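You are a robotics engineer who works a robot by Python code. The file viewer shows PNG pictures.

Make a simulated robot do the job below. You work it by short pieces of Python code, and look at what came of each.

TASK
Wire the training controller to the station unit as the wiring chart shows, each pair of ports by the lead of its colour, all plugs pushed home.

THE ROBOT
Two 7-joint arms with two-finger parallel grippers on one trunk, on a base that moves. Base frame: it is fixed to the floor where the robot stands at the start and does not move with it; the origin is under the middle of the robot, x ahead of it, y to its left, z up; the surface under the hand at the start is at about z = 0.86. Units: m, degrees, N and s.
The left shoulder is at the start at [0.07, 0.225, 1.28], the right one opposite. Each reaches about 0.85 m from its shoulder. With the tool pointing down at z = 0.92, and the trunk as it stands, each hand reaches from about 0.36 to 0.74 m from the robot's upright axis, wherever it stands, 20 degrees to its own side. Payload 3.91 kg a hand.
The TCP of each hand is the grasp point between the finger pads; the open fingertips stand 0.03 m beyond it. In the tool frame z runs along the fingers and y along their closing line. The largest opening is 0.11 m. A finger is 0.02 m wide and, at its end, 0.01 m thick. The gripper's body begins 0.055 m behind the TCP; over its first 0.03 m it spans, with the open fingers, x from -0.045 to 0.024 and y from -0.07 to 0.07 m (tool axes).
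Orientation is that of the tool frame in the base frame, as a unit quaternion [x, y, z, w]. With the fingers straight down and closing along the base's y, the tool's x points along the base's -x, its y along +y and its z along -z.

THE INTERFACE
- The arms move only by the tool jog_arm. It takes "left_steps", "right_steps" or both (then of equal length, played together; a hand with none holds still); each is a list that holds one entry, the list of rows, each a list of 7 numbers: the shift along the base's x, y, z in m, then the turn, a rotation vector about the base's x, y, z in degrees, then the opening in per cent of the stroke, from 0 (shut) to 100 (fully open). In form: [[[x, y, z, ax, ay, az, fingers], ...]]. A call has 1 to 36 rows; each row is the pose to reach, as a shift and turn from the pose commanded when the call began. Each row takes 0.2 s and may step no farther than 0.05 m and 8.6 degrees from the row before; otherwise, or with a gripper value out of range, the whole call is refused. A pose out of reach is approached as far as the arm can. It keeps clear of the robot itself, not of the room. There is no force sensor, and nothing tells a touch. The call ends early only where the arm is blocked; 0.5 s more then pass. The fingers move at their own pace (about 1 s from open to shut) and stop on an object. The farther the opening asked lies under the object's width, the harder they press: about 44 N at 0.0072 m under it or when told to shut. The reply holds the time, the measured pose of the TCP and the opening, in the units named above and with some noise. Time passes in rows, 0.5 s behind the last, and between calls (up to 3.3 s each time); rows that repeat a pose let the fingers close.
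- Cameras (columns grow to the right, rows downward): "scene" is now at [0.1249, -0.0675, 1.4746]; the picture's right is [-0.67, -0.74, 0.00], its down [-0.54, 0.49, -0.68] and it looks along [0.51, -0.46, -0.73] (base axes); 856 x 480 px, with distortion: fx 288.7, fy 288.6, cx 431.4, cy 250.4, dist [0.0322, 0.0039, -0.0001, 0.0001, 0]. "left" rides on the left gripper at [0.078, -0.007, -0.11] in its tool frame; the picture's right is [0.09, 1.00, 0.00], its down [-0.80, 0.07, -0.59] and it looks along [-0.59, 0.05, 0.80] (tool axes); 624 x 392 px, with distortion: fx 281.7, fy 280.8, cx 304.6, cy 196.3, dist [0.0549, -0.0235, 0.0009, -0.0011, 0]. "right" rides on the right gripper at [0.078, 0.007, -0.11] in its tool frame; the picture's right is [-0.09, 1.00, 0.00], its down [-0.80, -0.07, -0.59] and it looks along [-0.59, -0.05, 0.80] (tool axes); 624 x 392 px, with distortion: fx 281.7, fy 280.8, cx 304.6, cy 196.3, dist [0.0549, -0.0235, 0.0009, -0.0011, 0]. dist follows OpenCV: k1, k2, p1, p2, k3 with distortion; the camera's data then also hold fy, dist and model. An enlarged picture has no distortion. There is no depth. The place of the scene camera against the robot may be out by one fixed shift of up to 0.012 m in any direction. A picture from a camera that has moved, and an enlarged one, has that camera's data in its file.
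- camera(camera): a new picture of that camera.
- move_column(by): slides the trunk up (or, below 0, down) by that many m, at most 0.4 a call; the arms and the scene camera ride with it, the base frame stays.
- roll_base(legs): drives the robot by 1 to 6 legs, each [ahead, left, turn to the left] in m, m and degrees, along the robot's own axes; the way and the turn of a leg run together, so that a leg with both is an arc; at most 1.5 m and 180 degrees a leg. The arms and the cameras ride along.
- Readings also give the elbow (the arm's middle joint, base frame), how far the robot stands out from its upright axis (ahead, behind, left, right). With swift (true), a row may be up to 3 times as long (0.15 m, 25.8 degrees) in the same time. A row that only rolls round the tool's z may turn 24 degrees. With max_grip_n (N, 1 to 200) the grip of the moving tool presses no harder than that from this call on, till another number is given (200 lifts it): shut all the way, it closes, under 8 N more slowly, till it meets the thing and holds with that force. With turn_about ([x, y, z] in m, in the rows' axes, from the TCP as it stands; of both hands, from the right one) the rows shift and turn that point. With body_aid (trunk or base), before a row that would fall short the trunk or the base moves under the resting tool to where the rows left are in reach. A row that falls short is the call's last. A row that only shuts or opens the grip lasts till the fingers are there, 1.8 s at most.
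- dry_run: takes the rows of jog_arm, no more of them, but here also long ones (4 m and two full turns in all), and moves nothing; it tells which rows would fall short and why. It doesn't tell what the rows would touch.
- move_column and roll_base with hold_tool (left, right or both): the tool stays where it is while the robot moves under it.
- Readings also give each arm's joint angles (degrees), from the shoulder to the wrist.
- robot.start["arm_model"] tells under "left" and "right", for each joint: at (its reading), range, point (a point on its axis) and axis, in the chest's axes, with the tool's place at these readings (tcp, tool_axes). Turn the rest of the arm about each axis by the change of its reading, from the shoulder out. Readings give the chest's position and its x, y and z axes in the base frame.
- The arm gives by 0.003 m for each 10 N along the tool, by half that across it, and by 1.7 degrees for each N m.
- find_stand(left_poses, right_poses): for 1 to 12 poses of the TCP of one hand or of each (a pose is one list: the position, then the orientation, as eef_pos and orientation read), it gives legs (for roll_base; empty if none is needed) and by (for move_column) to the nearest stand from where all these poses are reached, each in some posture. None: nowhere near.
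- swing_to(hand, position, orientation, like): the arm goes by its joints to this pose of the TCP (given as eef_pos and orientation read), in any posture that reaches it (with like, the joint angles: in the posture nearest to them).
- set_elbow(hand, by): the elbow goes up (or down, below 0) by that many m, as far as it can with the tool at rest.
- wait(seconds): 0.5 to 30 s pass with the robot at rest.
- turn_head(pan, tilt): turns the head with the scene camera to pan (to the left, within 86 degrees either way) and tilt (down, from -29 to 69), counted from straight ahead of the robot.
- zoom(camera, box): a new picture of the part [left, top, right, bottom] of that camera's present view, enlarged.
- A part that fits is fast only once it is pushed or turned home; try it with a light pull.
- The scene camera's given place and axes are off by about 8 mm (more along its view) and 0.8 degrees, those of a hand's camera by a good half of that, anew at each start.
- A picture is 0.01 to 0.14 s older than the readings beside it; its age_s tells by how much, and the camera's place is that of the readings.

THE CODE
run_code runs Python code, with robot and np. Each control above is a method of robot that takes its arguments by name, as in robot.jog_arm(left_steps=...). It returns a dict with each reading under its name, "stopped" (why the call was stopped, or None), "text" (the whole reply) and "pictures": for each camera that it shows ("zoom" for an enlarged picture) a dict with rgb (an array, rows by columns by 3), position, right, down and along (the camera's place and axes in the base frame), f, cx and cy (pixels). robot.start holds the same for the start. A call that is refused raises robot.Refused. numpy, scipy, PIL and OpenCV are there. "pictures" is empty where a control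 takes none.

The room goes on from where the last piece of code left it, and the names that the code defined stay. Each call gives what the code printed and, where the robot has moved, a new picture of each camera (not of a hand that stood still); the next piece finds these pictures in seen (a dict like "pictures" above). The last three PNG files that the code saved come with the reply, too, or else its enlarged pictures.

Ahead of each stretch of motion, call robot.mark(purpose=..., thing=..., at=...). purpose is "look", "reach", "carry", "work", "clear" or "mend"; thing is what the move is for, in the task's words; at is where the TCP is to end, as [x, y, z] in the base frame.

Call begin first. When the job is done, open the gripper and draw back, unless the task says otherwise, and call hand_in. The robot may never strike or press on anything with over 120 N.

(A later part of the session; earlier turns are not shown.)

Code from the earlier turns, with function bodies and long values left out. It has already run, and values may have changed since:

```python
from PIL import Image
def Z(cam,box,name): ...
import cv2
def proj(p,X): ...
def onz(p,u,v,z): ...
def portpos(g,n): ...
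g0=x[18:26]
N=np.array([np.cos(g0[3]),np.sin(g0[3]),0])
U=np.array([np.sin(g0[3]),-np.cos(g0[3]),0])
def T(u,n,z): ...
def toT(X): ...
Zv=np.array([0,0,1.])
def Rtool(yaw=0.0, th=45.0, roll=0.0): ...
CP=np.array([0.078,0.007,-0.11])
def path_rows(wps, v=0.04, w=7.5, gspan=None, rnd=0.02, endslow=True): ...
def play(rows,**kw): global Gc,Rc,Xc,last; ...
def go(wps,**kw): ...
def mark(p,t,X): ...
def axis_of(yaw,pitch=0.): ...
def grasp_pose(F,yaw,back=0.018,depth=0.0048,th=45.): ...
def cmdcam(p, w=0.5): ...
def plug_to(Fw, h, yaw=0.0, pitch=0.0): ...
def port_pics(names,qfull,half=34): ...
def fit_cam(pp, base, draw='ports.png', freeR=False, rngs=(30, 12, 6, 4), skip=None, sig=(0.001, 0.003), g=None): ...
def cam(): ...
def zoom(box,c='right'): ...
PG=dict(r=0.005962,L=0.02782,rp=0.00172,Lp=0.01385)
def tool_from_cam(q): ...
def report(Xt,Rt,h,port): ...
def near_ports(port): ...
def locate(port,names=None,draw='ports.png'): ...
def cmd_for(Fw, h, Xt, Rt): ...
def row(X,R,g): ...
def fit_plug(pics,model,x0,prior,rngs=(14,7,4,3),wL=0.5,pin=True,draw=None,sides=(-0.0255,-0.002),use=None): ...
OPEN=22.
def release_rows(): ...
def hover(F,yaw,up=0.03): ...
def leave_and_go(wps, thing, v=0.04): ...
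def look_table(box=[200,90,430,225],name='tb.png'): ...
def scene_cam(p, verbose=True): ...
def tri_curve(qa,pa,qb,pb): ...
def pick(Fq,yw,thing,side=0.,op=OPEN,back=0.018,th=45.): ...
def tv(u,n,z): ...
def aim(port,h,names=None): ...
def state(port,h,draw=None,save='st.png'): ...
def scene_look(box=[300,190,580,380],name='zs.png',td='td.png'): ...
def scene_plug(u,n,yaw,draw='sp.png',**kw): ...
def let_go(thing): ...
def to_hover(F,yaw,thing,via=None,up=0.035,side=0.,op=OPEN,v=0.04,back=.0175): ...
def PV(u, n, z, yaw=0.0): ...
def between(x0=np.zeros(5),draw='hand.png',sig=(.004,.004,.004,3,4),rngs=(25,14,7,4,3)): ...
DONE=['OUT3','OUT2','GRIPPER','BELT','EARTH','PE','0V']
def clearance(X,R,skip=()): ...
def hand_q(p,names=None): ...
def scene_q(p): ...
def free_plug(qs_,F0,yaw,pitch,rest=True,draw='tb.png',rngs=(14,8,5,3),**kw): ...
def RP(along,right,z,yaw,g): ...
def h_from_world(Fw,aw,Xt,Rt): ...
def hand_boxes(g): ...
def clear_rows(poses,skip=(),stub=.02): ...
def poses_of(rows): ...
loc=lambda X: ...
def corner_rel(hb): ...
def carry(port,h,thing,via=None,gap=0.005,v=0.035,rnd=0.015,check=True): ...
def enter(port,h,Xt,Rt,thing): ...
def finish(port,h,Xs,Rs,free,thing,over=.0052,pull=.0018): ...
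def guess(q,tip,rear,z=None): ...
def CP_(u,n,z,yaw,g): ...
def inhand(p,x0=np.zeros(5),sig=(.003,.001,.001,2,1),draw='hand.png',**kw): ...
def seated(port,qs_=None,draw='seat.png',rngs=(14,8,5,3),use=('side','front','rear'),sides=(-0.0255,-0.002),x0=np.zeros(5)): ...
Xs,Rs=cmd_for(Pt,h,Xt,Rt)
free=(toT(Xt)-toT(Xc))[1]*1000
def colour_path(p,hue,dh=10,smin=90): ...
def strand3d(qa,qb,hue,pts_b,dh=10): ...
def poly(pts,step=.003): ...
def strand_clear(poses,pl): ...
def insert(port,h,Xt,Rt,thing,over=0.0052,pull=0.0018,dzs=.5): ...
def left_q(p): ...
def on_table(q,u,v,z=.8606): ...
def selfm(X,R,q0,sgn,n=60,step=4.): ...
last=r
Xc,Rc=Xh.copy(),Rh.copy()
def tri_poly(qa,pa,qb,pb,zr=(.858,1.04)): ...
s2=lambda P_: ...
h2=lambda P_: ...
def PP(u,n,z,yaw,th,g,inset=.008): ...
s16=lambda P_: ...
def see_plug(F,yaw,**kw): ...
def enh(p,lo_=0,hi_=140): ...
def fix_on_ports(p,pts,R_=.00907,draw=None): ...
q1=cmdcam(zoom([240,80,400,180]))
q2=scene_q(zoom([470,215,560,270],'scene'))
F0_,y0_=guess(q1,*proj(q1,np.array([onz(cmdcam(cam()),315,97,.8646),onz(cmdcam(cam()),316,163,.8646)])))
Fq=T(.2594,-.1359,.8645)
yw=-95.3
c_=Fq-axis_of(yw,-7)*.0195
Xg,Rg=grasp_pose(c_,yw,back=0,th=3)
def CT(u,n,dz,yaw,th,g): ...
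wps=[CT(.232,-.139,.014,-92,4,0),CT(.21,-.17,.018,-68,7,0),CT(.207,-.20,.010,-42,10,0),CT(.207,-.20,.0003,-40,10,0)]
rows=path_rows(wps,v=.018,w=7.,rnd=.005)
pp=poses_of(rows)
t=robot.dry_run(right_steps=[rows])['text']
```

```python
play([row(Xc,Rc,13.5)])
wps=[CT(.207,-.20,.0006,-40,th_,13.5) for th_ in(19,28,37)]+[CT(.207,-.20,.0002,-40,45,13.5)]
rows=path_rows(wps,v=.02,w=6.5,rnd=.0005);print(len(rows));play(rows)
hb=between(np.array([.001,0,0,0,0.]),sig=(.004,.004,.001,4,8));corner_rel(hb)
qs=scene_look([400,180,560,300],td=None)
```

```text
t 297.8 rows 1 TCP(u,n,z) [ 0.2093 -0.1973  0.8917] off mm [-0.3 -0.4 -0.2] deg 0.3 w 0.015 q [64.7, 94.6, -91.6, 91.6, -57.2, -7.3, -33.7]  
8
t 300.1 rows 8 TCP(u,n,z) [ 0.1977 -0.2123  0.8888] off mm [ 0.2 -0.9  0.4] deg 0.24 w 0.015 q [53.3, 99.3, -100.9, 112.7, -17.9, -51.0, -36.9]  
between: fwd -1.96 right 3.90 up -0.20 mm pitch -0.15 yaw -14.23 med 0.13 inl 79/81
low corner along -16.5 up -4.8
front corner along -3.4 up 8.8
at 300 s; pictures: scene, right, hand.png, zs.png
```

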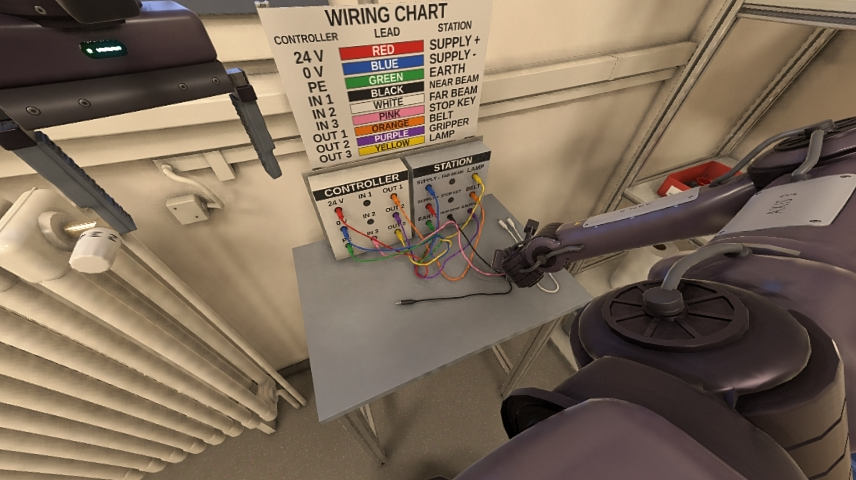

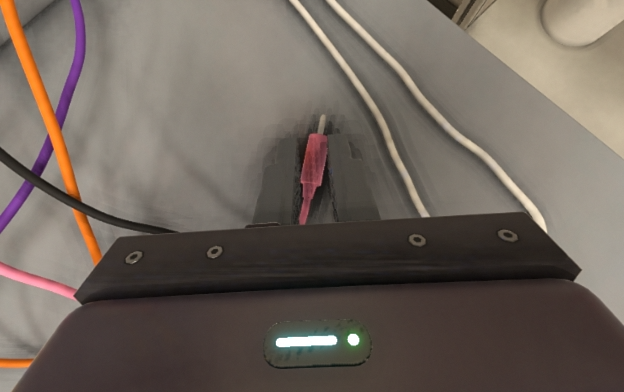

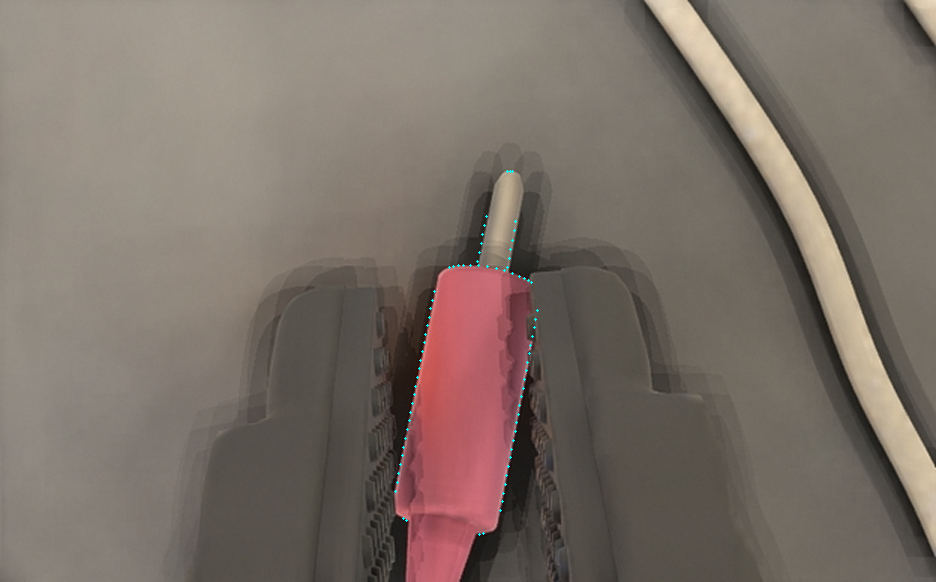

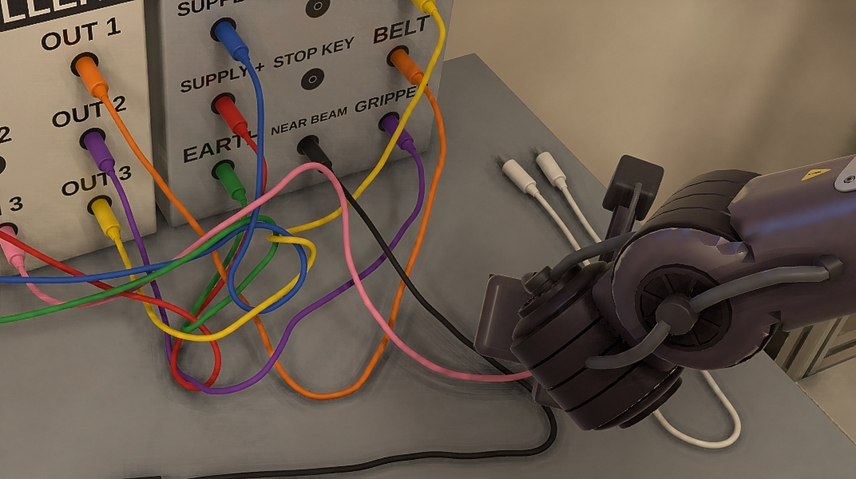

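```python
play([row(Xc,Rc,0)])
h=inhand(zoom([230,80,400,196]),np.array([0,0,-.0002,0,0.]),sig=(.003,.001,.0006,1.5,1.5),rngs=(25,14,7,4,3));corner_rel(h)
```

```text
t 301.5 rows 1 TCP(u,n,z) [ 0.1979 -0.2117  0.8888] off mm [ 0.5 -0.3  0.4] deg 0.12 w 0.0106 q [53.2, 99.3, -100.9, 112.7, -17.4, -51.3, -37.1]  
in hand: fwd -0.78 right 0.14 up 0.21 mm pitch 0.30 yaw -0.99 med 0.15 inl 81/81 sd [0.0979 0.0164 0.246  0.4088 0.2714]
low corner along -17.2 up -5.1
front corner along -3.6 up 8.4
at 302 s; pictures: scene, right, hand.png
```

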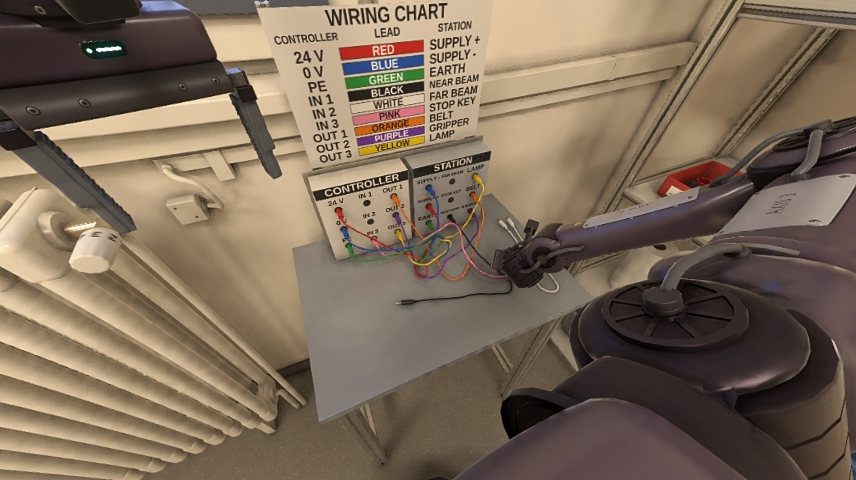

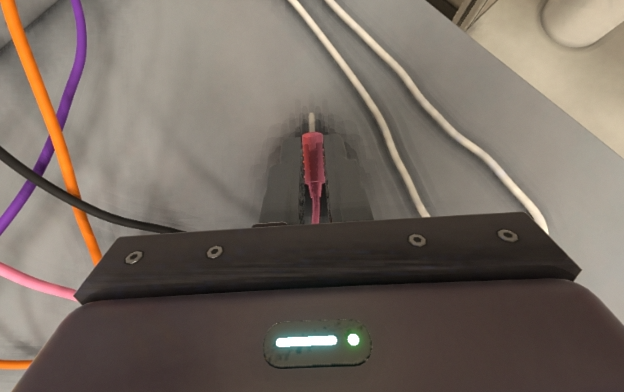

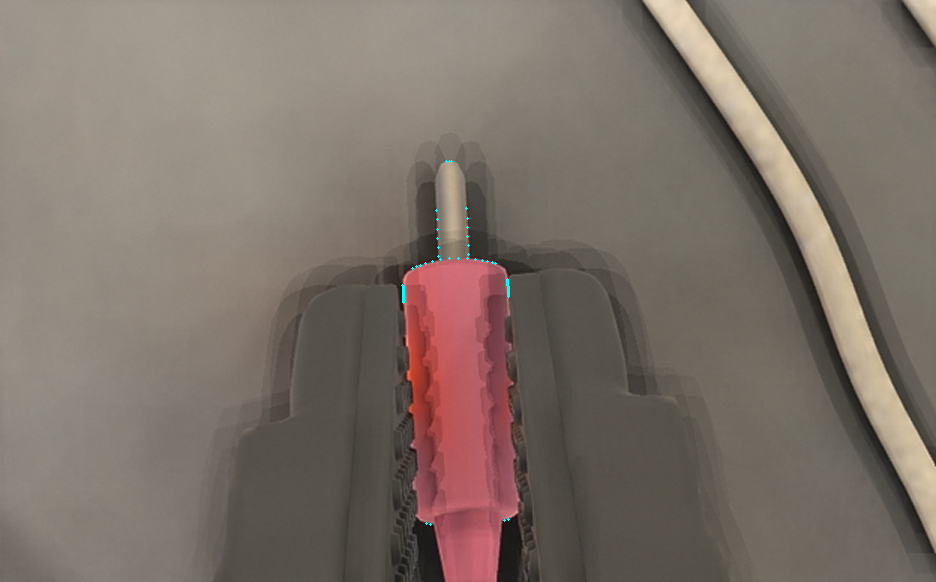

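```python
wps=[(*PV(.217,-.187,.885,-38),0),(*PV(.195,-.195,.94,-24),0),(*PV(.145,-.17,.995,-8),0),(*PV(.118,-.10,1.008,0),0)]
rows=path_rows(wps,v=.028,w=7.,rnd=.012);pp=poses_of(rows);print(len(rows),[(k,strand_clear(pp,globals()[k])) for k in('ORA','YEL')]);b=clear_rows(pp)
t=robot.dry_run(right_steps=[rows])['text'];print(t[:300])
if 'every row' in t:
    mark('carry','pink lead to STOP KEY',plug_to(portpos(g0,'STOP'),h)[0])
    play(rows);h=inhand(zoom([230,80,400,196]),h,sig=(.003,.001,.0003,1.5,1.5),rngs=(14,10,7,4,3),draw=None);qs=scene_look([380,180,560,310],td=None)
```

```text
12 [('ORA', '56.0 mm (body row 0 at 333 mm)'), ('YEL', '48.3 mm (R0 row 11 at 60 mm)')]
clear: LAMP-stub 66 (R0,row 11), SUP--stub 70 (L0,row 11), LAMP 81 (R0,row 11), BELT-stub 84 (R0,row 11), SUP- 85 (L0,row 11)
every row is in reach
t 304.3 rows 12 TCP(u,n,z) [ 0.1171 -0.1329  1.0336] off mm [-1.3 -0.8  2.1] deg 0.29 w 0.0106 q [56.7, 111.1, -78.4, 118.8, -26.0, -18.4, -69.3]  
in hand: fwd -0.74 right 0.19 up 0.06 mm pitch 0.70 yaw -1.09 med 0.05 inl 81/81 sd [0.0803 0.0166 0.1974 0.4068 0.2937]
scene ports 2 rms 0.014384958989600617
at 304 s; pictures: scene, right, zs.png
```

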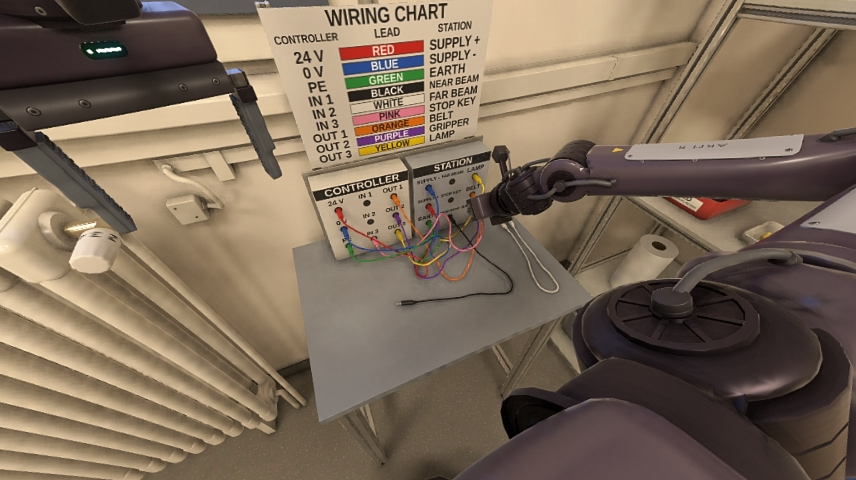

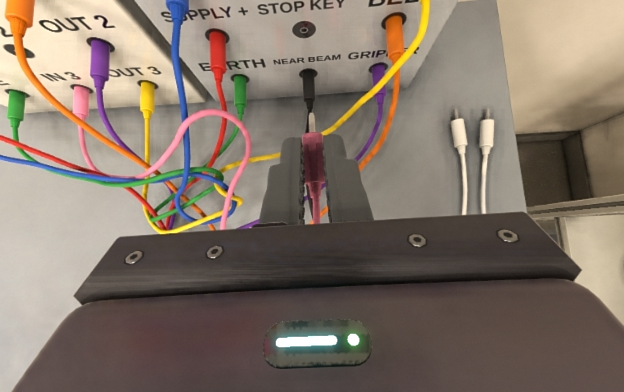

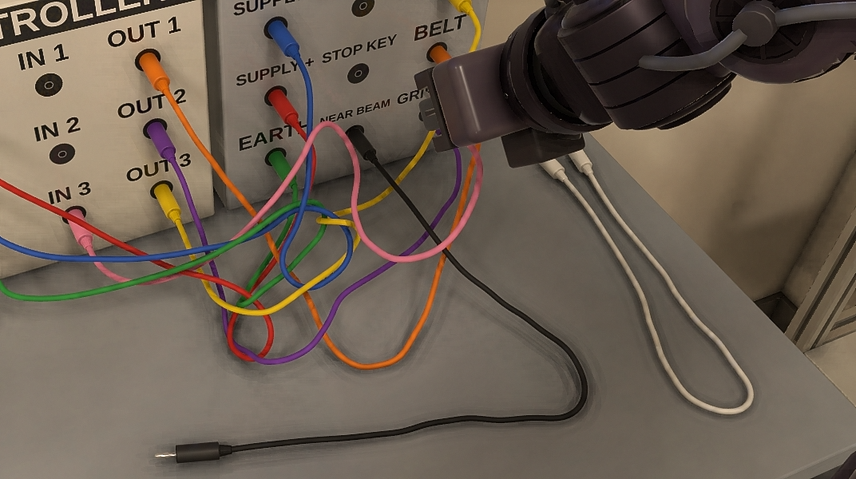

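```python
BIAS=-U*.001
Pt=portpos(g0,'STOP');Xp,Rp=plug_to(Pt-N*(PG['Lp']+.005),h);Xp=Xp+BIAS
rows=path_rows([(Xp+Zv*.03-N*.03,Rp,0),(Xp+Zv*.004-N*.005,Rp,0)],v=.018,rnd=.008)+[row(Xp+Zv*.001-N*.002,Rp,0),row(Xp,Rp,0)]
b=clear_rows(poses_of(rows));play(rows)
Xt,Rt,h=aim('STOP',h)
qs=scene_look([380,180,560,310],td=None)
```

```text
clear: LAMP-stub 22 (body,row 9), panel 22 (R0,row 9), SUP--stub 24 (body,row 9), LAMP 37 (body,row 9), SUP- 39 (body,row 9)
t 306.6 rows 10 TCP(u,n,z) [ 0.1153 -0.0506  0.9864] off mm [ 0.7  0.1 -0.4] deg 0.22 w 0.0106 q [54.3, 93.8, -76.3, 99.9, -25.8, -17.9, -73.2]  
ports: SUP+ 36 0.20; SUP- 35 0.25; STOP 48 0.26; FAR 44 0.28; BELT 36 0.21; LAMP 16 0.52; EARTH 36 0.05; NEAR 0 -1.00; GRIPPER 37 0.21; dx [ 0.9634  0.5527 -1.0387] [-0.0432 -0.0133  0.0482] R 9.082848403386889
in hand: fwd -0.75 right 0.19 up 0.01 mm pitch 0.65 yaw -0.87 med 0.03 inl 81/81 sd [0.0548 0.0183 0.1109 0.3939 0.3435]
tip-port (u,n,z) [ 0.44 -6.33  0.35] face-port [  0.49 -20.18   0.37] yaw 0.22 pitch -0.09
true-cmd [ 1.5201 -1.304   0.4491] [ 0.0701  0.0146 -0.004 ]
scene ports 2 rms 0.016413460632840337
at 307 s; pictures: scene, right, ports.png, hand.png, zs.png
```

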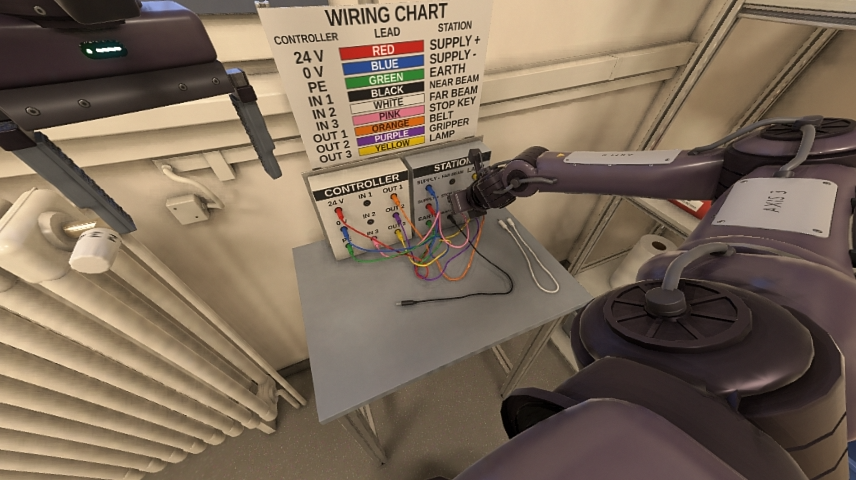

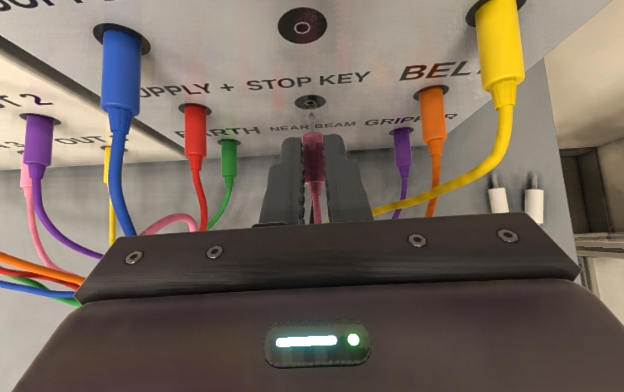

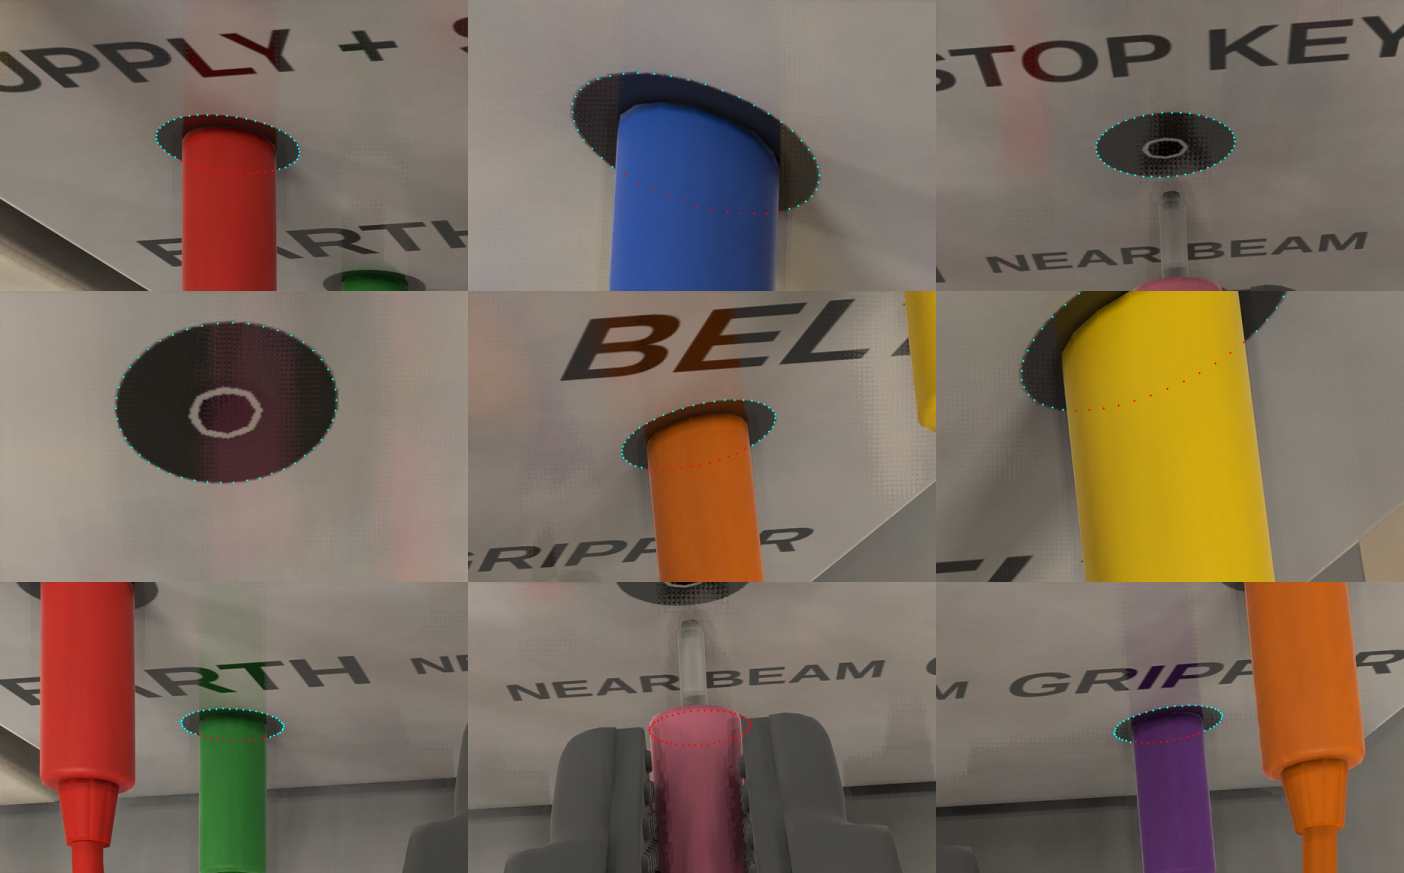

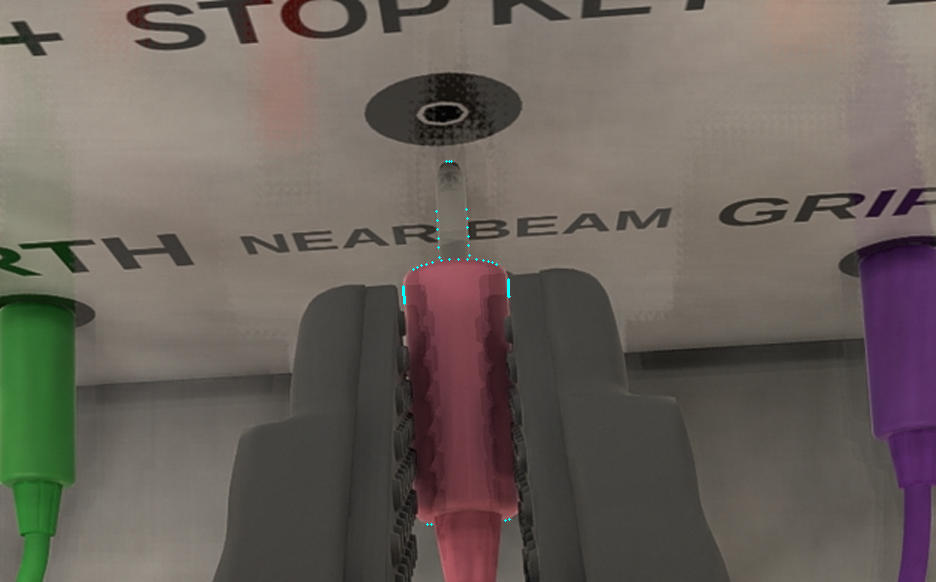

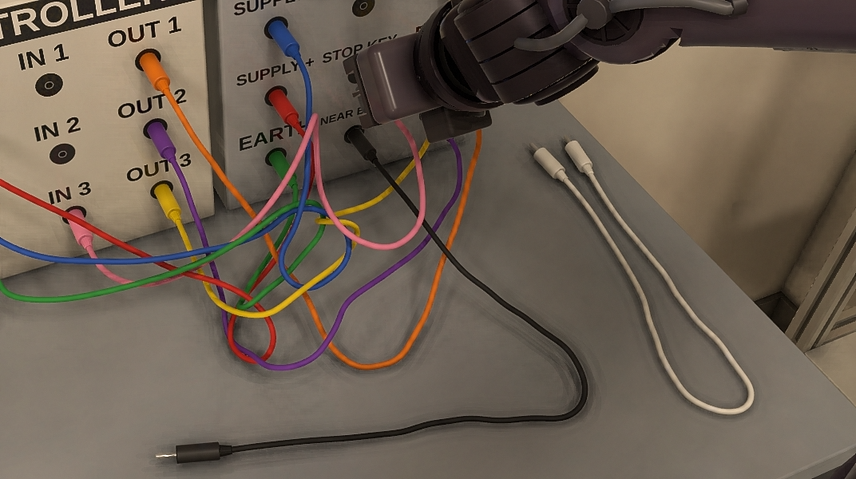

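```python
ok=insert('STOP',h,Xt,Rt,'pink lead');print(ok,DONE)
qs=scene_look([400,180,580,310],td=None)
W1=scene_plug(.265,-.043,12);W2=scene_plug(.298,-.047,-10)
```

```text
t 308.6 rows 8 TCP(u,n,z) [ 0.1153 -0.0316  0.9883] off mm [ 1.3 -6.2  2.6] deg 0.64 w 0.0105 q [55.2, 89.6, -74.5, 94.2, -28.9, -16.7, -74.6]  
ports: SUP+ 36 0.07; SUP- 36 0.26; STOP 19 0.20; FAR 45 0.26; BELT 37 0.20; LAMP 35 0.33; EARTH 36 0.06; NEAR 0 -1.00; GRIPPER 37 0.16; dx [ 0.8087  1.9185 -1.3731] [-0.3496  0.0224 -0.139 ] R 9.086773684090359
in hand: fwd -0.95 right 0.05 up 0.00 mm pitch 0.73 yaw -0.78 med 0.15 inl 66/81 sd [0.0537 0.0251 0.0965 0.2945 0.498 ]
tip-port (u,n,z) [-0.02 13.27  0.49] face-port [ 0.07 -0.58  0.63] yaw 0.38 pitch -0.58
true-cmd [ 1.8578 -6.6033  2.0398]
PUSH gap 0.58 mm, deflection 5.30 mm
t 310.0 rows 2 TCP(u,n,z) [ 0.1154 -0.032   0.9878] off mm [1.4 0.4 1.2] deg 0.28 w 0.0105 q [54.6, 90.8, -74.9, 95.8, -27.1, -17.2, -74.2]  
ports: SUP+ 36 0.18; SUP- 35 0.27; STOP 21 0.21; FAR 44 0.30; BELT 36 0.18; LAMP 36 0.35; EARTH 36 0.04; NEAR 0 -1.00; GRIPPER 37 0.19; dx [ 2.0151 -0.2769 -0.5292] [-0.0219 -0.0446 -0.0395] R 9.087243785531545
in hand: fwd -0.89 right 0.03 up -0.01 mm pitch 0.75 yaw -0.55 med 0.06 inl 66/81 sd [0.0532 0.0247 0.0962 0.2941 0.4976]
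tip-port (u,n,z) [-0.08 13.23  0.6 ] face-port [ 0.05 -0.62  0.55] yaw 0.53 pitch 0.20
true-cmd [ 1.8785 -0.0129  0.6571]
PULL gap 0.62 mm, deflection 1.29 mm
True ['OUT3', 'OUT2', 'GRIPPER', 'BELT', 'EARTH', 'PE', '0V', '24V', 'SUP+', 'OUT1', 'LAMP', 'SUP-', 'IN3', 'NEAR', 'STOP']
scene plug [ 0.2694 -0.0449  0.865 ] 2.3 0.06319990423219049 66 66
scene plug [ 0.2994 -0.048   0.865 ] -8.9 0.12234640105710948 66 66
at 310 s; pictures: scene, right, st1.png, zs.png
```

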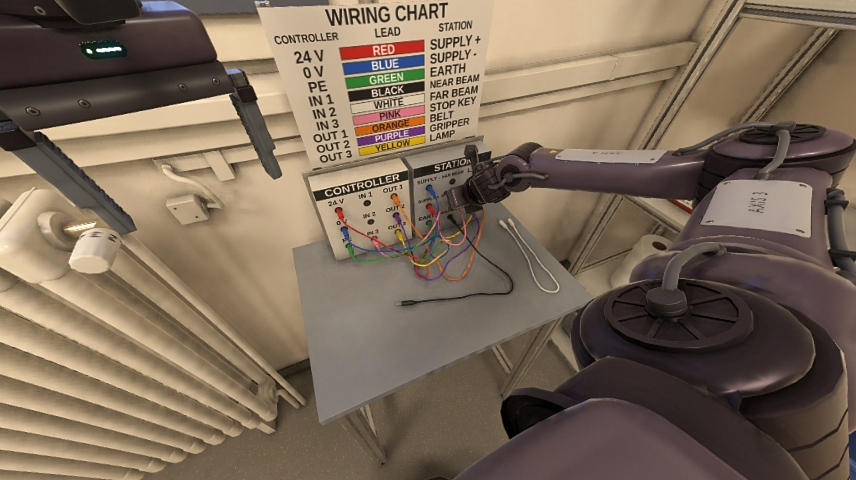

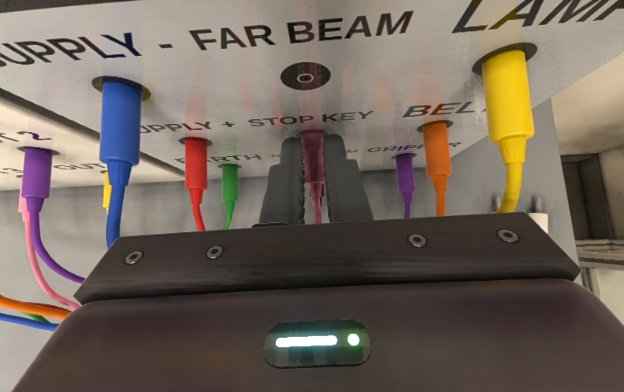

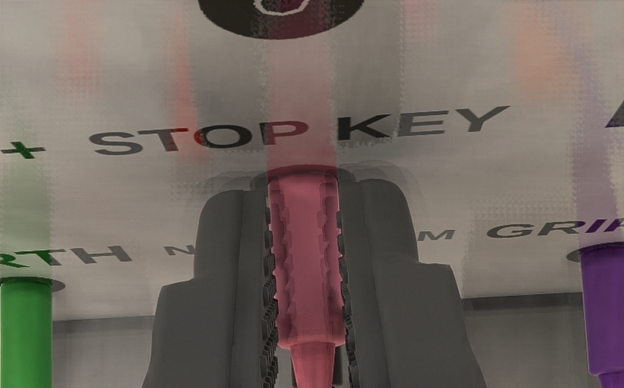

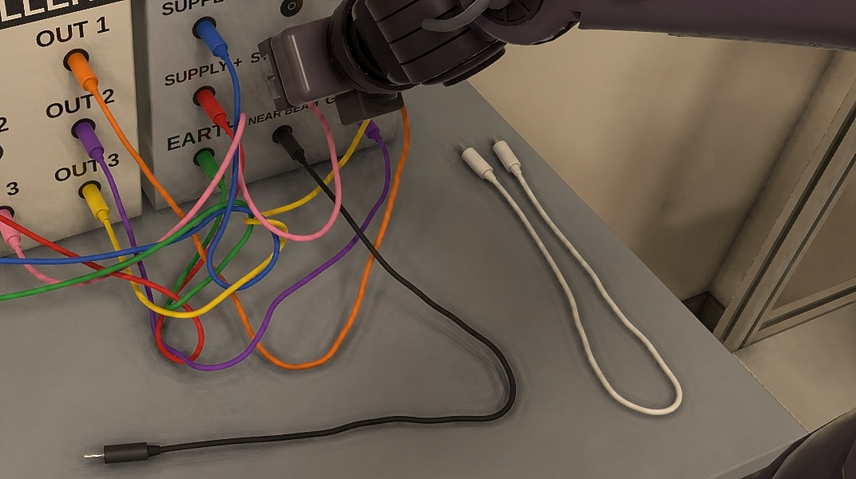

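```python
ims=[]
for n_ in('STOP','SUP+','BELT'):
    qf=cmdcam(cam());c=proj(qf,portpos(g0,n_))[0];p=zoom([int(c[0]-40),int(c[1]-22),int(c[0]+40),int(c[1]+28)]);ims.append(enh(p,10,170)[40:300,130:500])
Image.fromarray(cv2.resize(np.hstack(ims),None,fx=1.4,fy=1.4,interpolation=cv2.INTER_CUBIC)).save('k.png')
```

```text
at 310 s; pictures: k.png
```

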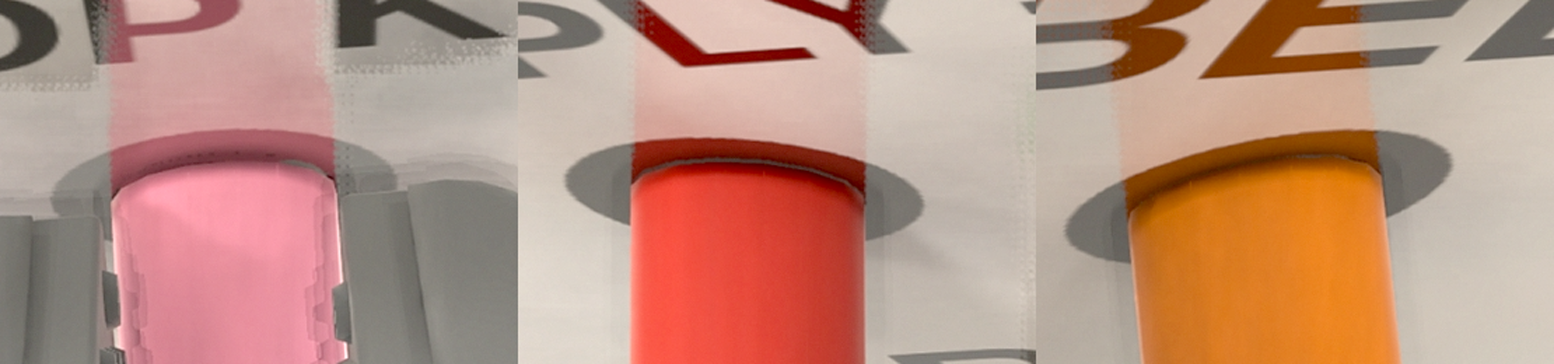

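```python
mark('work','pink lead into STOP KEY, pressed home',plug_to(portpos(g0,'STOP'),h)[0])
play([row(Xs+N*d-Zv*dz,Rs,0) for d,dz in((.002,.0006),(.0066,.0014),(.0066,.0014))])
gap,d=state('STOP',h,save=None);print('gap',-gap,'defl',free-d[1])
qf=cmdcam(cam());c=proj(qf,portpos(g0,'STOP'))[0];p=zoom([int(c[0]-40),int(c[1]-22),int(c[0]+40),int(c[1]+28)]);ims[1]=enh(p,10,170)[40:300,130:500]
Image.fromarray(cv2.resize(np.hstack(ims),None,fx=1.4,fy=1.4,interpolation=cv2.INTER_CUBIC)).save('k.png')
```

```text
t 310.7 rows 3 TCP(u,n,z) [ 0.1155 -0.0318  0.9882] off mm [ 1.5 -7.8  3.3] deg 0.43 w 0.0105 q [54.8, 89.6, -74.4, 94.2, -28.4, -16.6, -74.7]  
ports: SUP+ 36 0.20; SUP- 35 0.27; STOP 19 0.19; FAR 44 0.25; BELT 36 0.18; LAMP 35 0.36; EARTH 36 0.07; NEAR 0 -1.00; GRIPPER 37 0.21; dx [ 1.2528  3.0152 -1.7377] [-0.2556 -0.0917 -0.1653] R 9.08385057438739
in hand: fwd -0.92 right 0.04 up -0.01 mm pitch 0.75 yaw -0.66 med 0.16 inl 66/81 sd [0.0538 0.025  0.0964 0.2944 0.5019]
tip-port (u,n,z) [-0.06 13.24  0.5 ] face-port [ 0.07 -0.61  0.59] yaw 0.56 pitch -0.37
true-cmd [ 1.9473 -8.1362  2.7072]
gap 0.6085703107965662 defl 6.832294358790527
at 311 s; pictures: scene, left, k.png
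```

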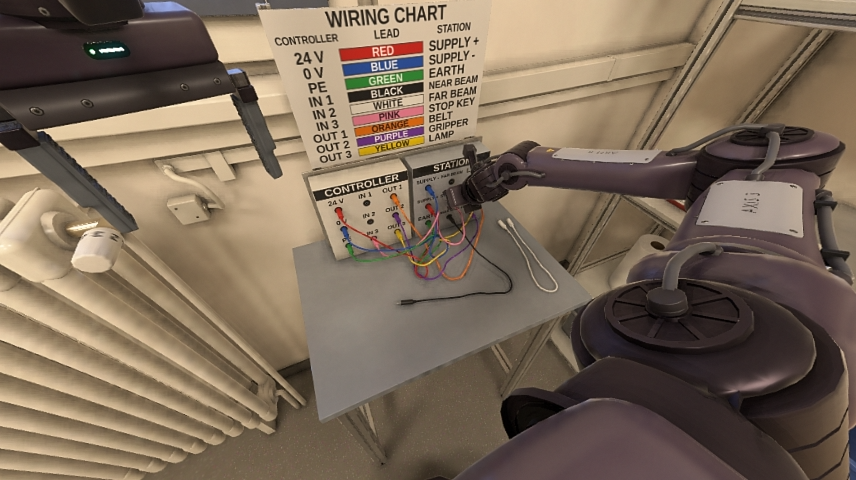

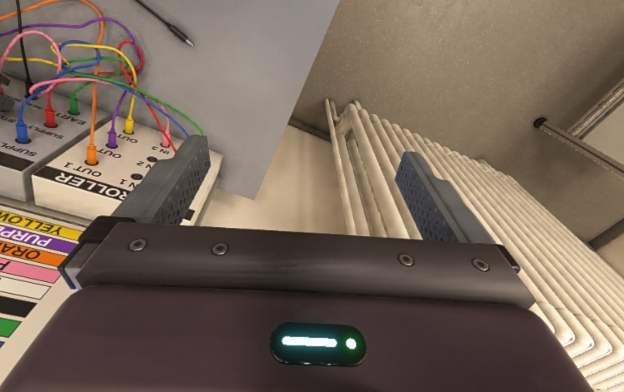

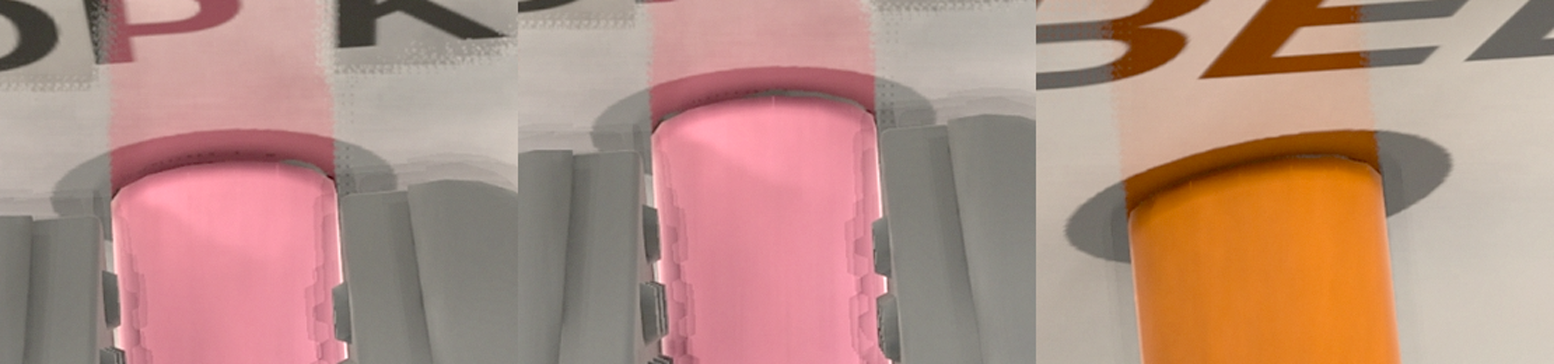

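```python
mark('clear','pink lead',Xs-N*.03+Zv*.025);play([row(Xs+N*.001,Rs,0),row(Xs-N*.0005,Rs,0),row(Xs-N*.0005,Rs,OPEN)])
FW,yW=W1;Xg,Rg=grasp_pose(FW,yW)
wps=[(Xc-N*.028+Zv*.028,Rc,OPEN),(T(.13,-.115,1.045),Rtool(0),OPEN),(T(.245,-.125,1.01),Rtool(1),18),(Xg+Zv*.06-N*.012,Rg,16),(Xg+Zv*.028,Rg,16)]
rows=path_rows(wps,v=.03,rnd=.012);pp=poses_of(rows);print(len(rows),[(k,strand_clear(pp[3:]+[(Xg,Rg,16)],globals()[k])) for k in('ORA','YEL','PUR')]);b=clear_rows(pp[3:]+[(Xg,Rg,16)])
t=robot.dry_run(right_steps=[rows])['text'];print(t[:300])
if 'every row' in t:
    mark('reach','white lead, left plug',Xg)
    play(rows);Fq,yw=see_plug(FW,yW);qs=scene_look([380,170,560,300],td=None)
```

```text
t 312.9 rows 3 TCP(u,n,z) [ 0.1147 -0.0312  0.9861] off mm [ 0.7 -0.1 -0.2] deg 0.37 w 0.0248 q [54.7, 90.1, -74.3, 95.2, -28.2, -17.1, -74.3]  
16 [('ORA', '38.4 mm (body row 13 at 435 mm)'), ('YEL', '17.3 mm (R0 row 0 at 54 mm)'), ('PUR', '50.7 mm (L0 row 0 at 168 mm)')]
clear: LAMP-stub 31 (R0,row 3), STOP-stub 41 (L0,row 0), LAMP 43 (R0,row 0), BELT-stub 48 (body,row 12), panel 48 (R0,row 12)
every row is in reach
t 316.6 rows 16 TCP(u,n,z) [ 0.2707 -0.0788  0.9155] off mm [ 0.  -1.1 -1.1] deg 0.21 w 0.0175 q [49.5, 95.6, -92.2, 78.8, -3.5, 4.8, -79.1]  
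plug [ 0.2691 -0.0431  0.8656] 2.15 med 0.16 inl 81/81
scene ports 2 rms 0.02879466399098903
at 317 s; pictures: scene, right, tb.png, zs.png
```

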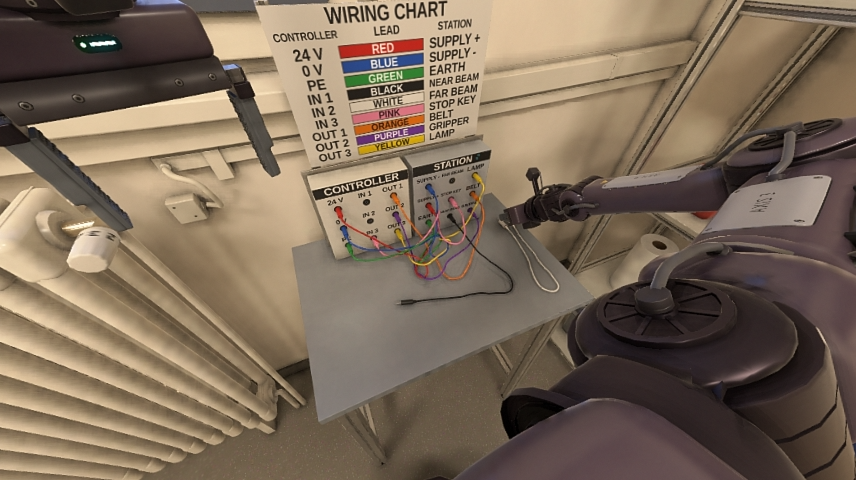

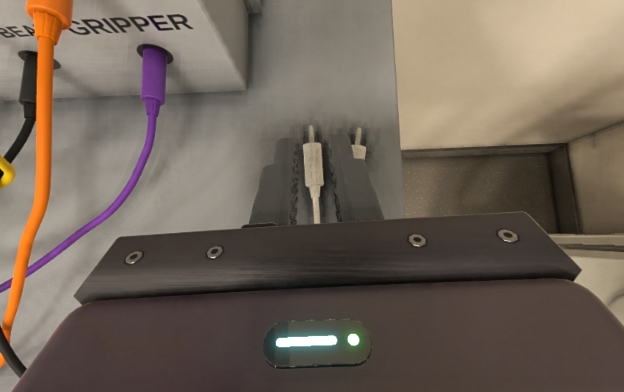

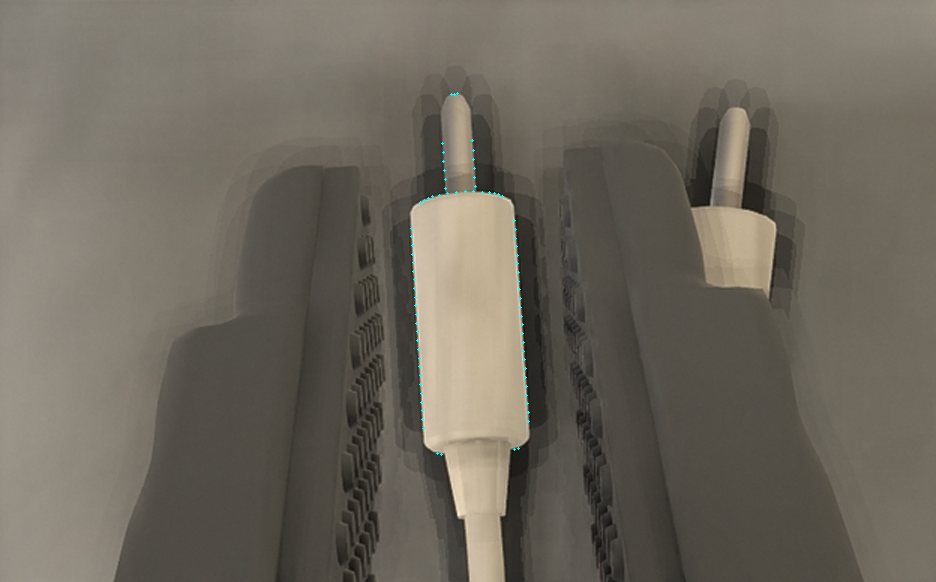

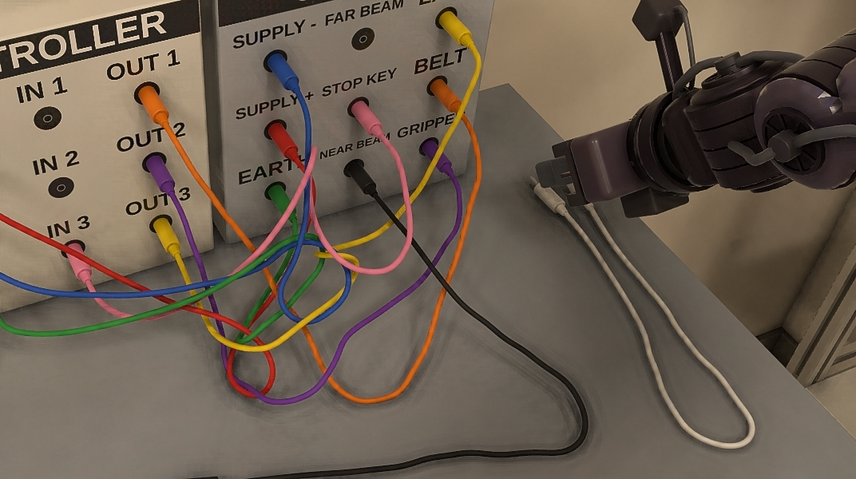

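```python
Fq=T(.2686,-.0437,.8646);Xg,Rg=grasp_pose(Fq,yw,back=.0182)
go([(Xg+Zv*.014,Rg,16),(Xg+Zv*.0003,Rg,16)],v=.014,rnd=.003)
hb=between(sig=(.004,.004,.002,2,4));corner_rel(hb)
```

```text
t 317.8 rows 4 TCP(u,n,z) [ 0.2715 -0.0777  0.8906] off mm [ 1.6 -0.9  2.1] deg 0.18 w 0.0175 q [47.4, 91.8, -94.1, 75.0, 0.5, 4.8, -77.9]  
between: fwd 0.97 right -0.39 up 0.30 mm pitch -0.12 yaw -0.23 med 0.18 inl 81/81
low corner along -19.0 up -5.3
front corner along -5.4 up 8.3
at 318 s; pictures: scene, right, hand.png
```

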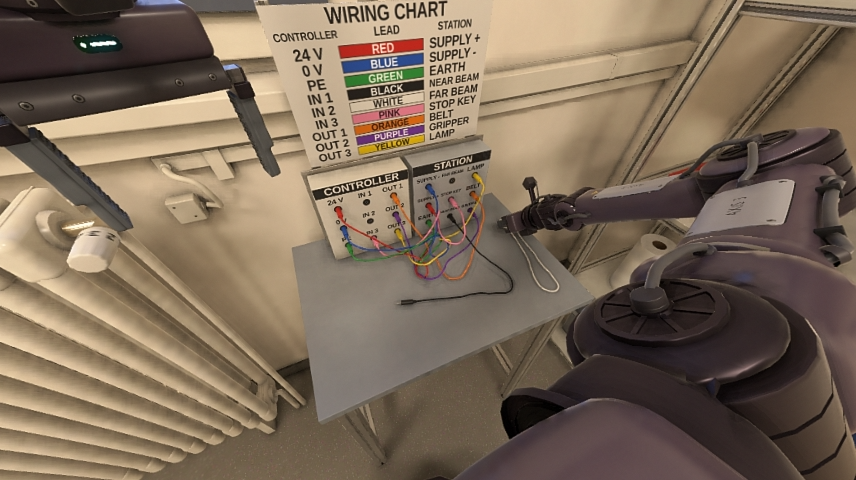

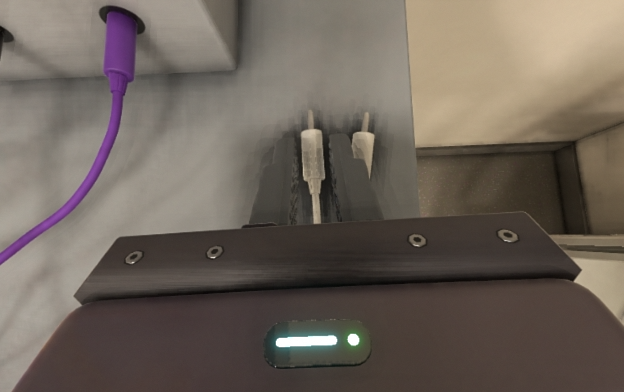

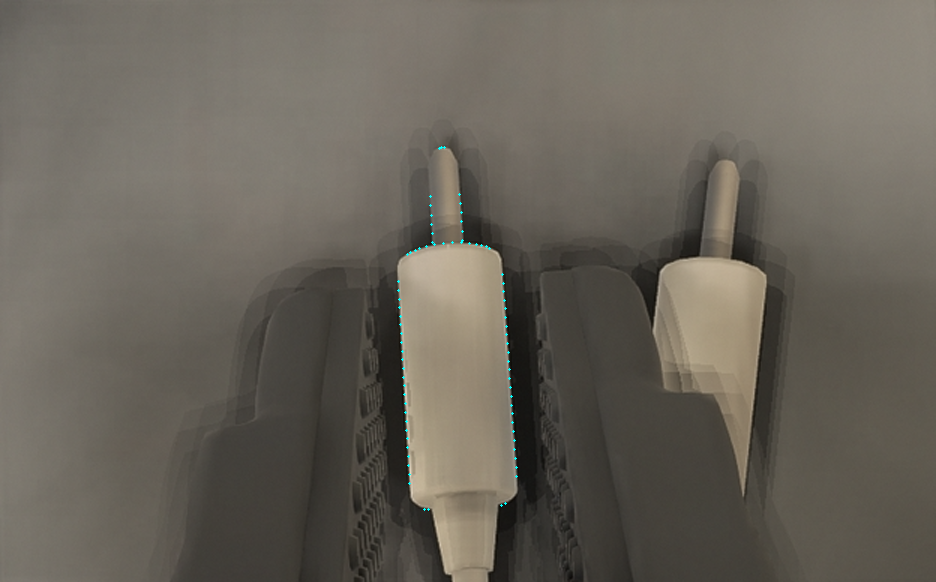

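```python
def avg_off(n=10):
    D=np.array([toT(np.array(cam()['position']))-toT(Xc+Rc@CP) for i in range(n)])*1e3;print('mean off',D.mean(0).round(2),'sd',D.std(0).round(2));return D.mean(0)
o_=avg_off()
play([row(Xc,Rc,0)])
h=inhand(zoom([230,80,400,196]),hb*[1,0,1,1,0],sig=(.003,.001,.002,1.5,1.5),rngs=(20,12,7,4,3));corner_rel(h);o_=avg_off()
```

```text
mean off [ 1.92 -0.19 -0.29] sd [0. 0. 0.]
t 318.8 rows 1 TCP(u,n,z) [ 0.2707 -0.077   0.8889] off mm [ 0.9 -0.2  0.4] deg 0.36 w 0.0099 q [47.4, 91.7, -94.1, 74.8, 0.4, 4.9, -77.9]  
in hand: fwd 0.99 right 0.05 up 0.38 mm pitch 0.28 yaw -0.72 med 0.11 inl 81/81 sd [0.11   0.0182 0.2726 0.4091 0.2626]
low corner along -19.0 up -5.2
front corner along -5.4 up 8.3
mean off [ 2.16  0.32 -0.79] sd [0. 0. 0.]
at 319 s; pictures: scene, right, hand.png
```

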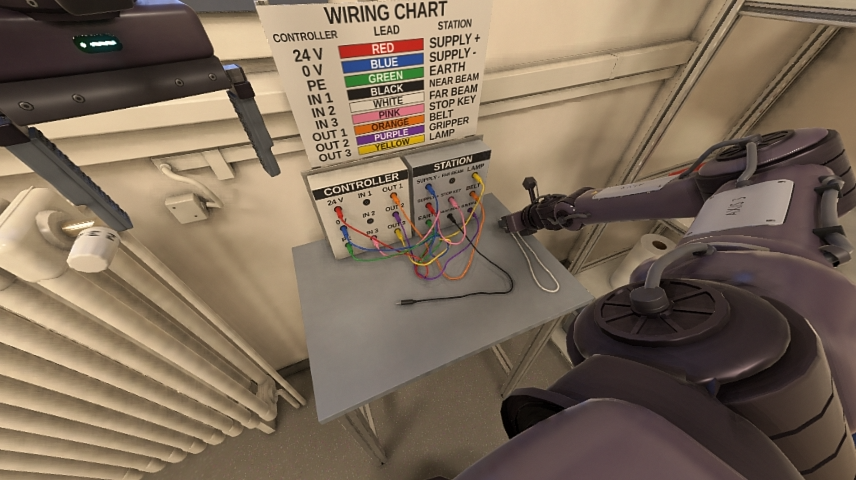

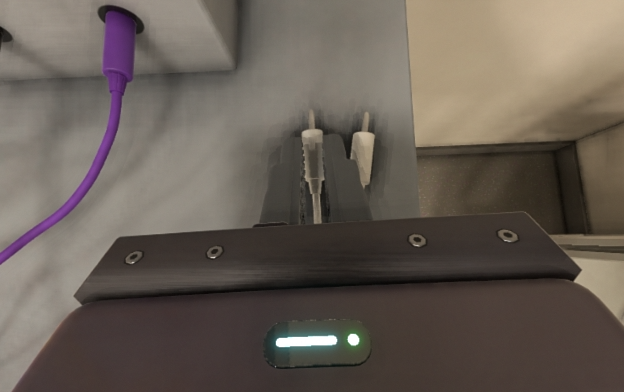

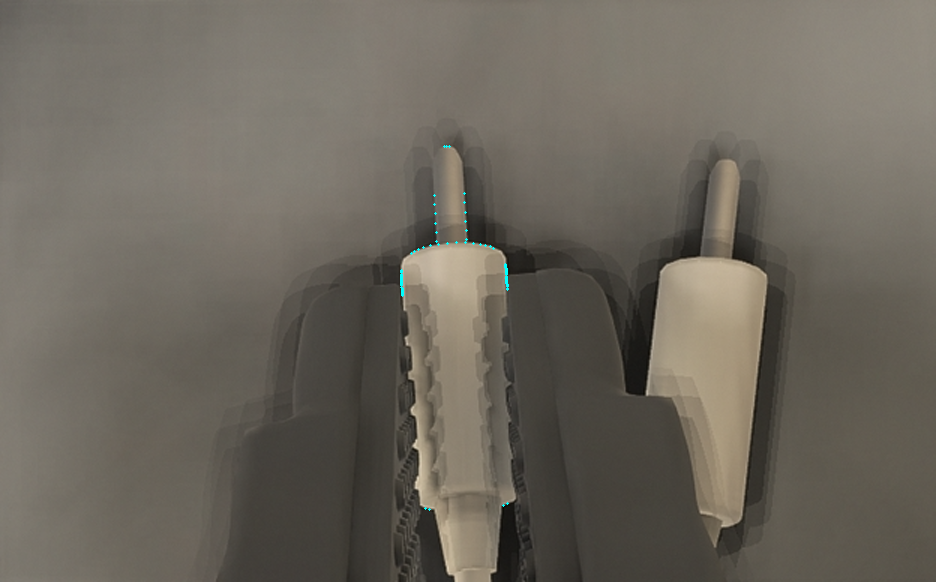

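```python
h=np.array([.0011,.00005,0.,.28,-.7])
wps=[(*PV(.267,-.046,.89,2),0),(*PV(.255,-.075,.96,4),0),(*PV(.225,-.095,1.03,5),0),(*PV(.16,-.09,1.042,2),0)]
rows=path_rows(wps,v=.028,rnd=.012);pp=poses_of(rows);print(len(rows),[(k,strand_clear(pp,globals()[k])) for k in('ORA','YEL')]);b=clear_rows(pp)
t=robot.dry_run(right_steps=[rows])['text'];print(t[:300])
if 'every row' in t:
    mark('carry','white lead to FAR BEAM',plug_to(portpos(g0,'FAR'),h)[0])
    play(rows);h1=inhand(zoom([230,80,400,196]),h,sig=(.003,.001,.002,1.5,1.5),rngs=(14,10,7,4,3),draw=None);qs=scene_look([400,170,600,320],td=None)
```

```text
13 [('ORA', '38.4 mm (body row 0 at 441 mm)'), ('YEL', '50.5 mm (L0 row 10 at 27 mm)')]
clear: LAMP-stub 44 (R0,row 10), BELT-stub 47 (body,row 0), panel 49 (R0,row 0), GRIPPER-stub 61 (L1,row 0), LAMP 62 (R0,row 11)
every row is in reach
t 321.8 rows 13 TCP(u,n,z) [ 0.1618 -0.1254  1.0673] off mm [ 0.2 -1.5  1.6] deg 0.34 w 0.0099 q [56.7, 115.6, -74.1, 114.1, -28.6, -7.8, -72.5]  
in hand: fwd 1.00 right 0.03 up 0.34 mm pitch 0.28 yaw -0.69 med 0.38 inl 74/81 sd [0.1104 0.0203 0.2767 0.414  0.2933]
at 322 s; pictures: scene, right, zs.png
```

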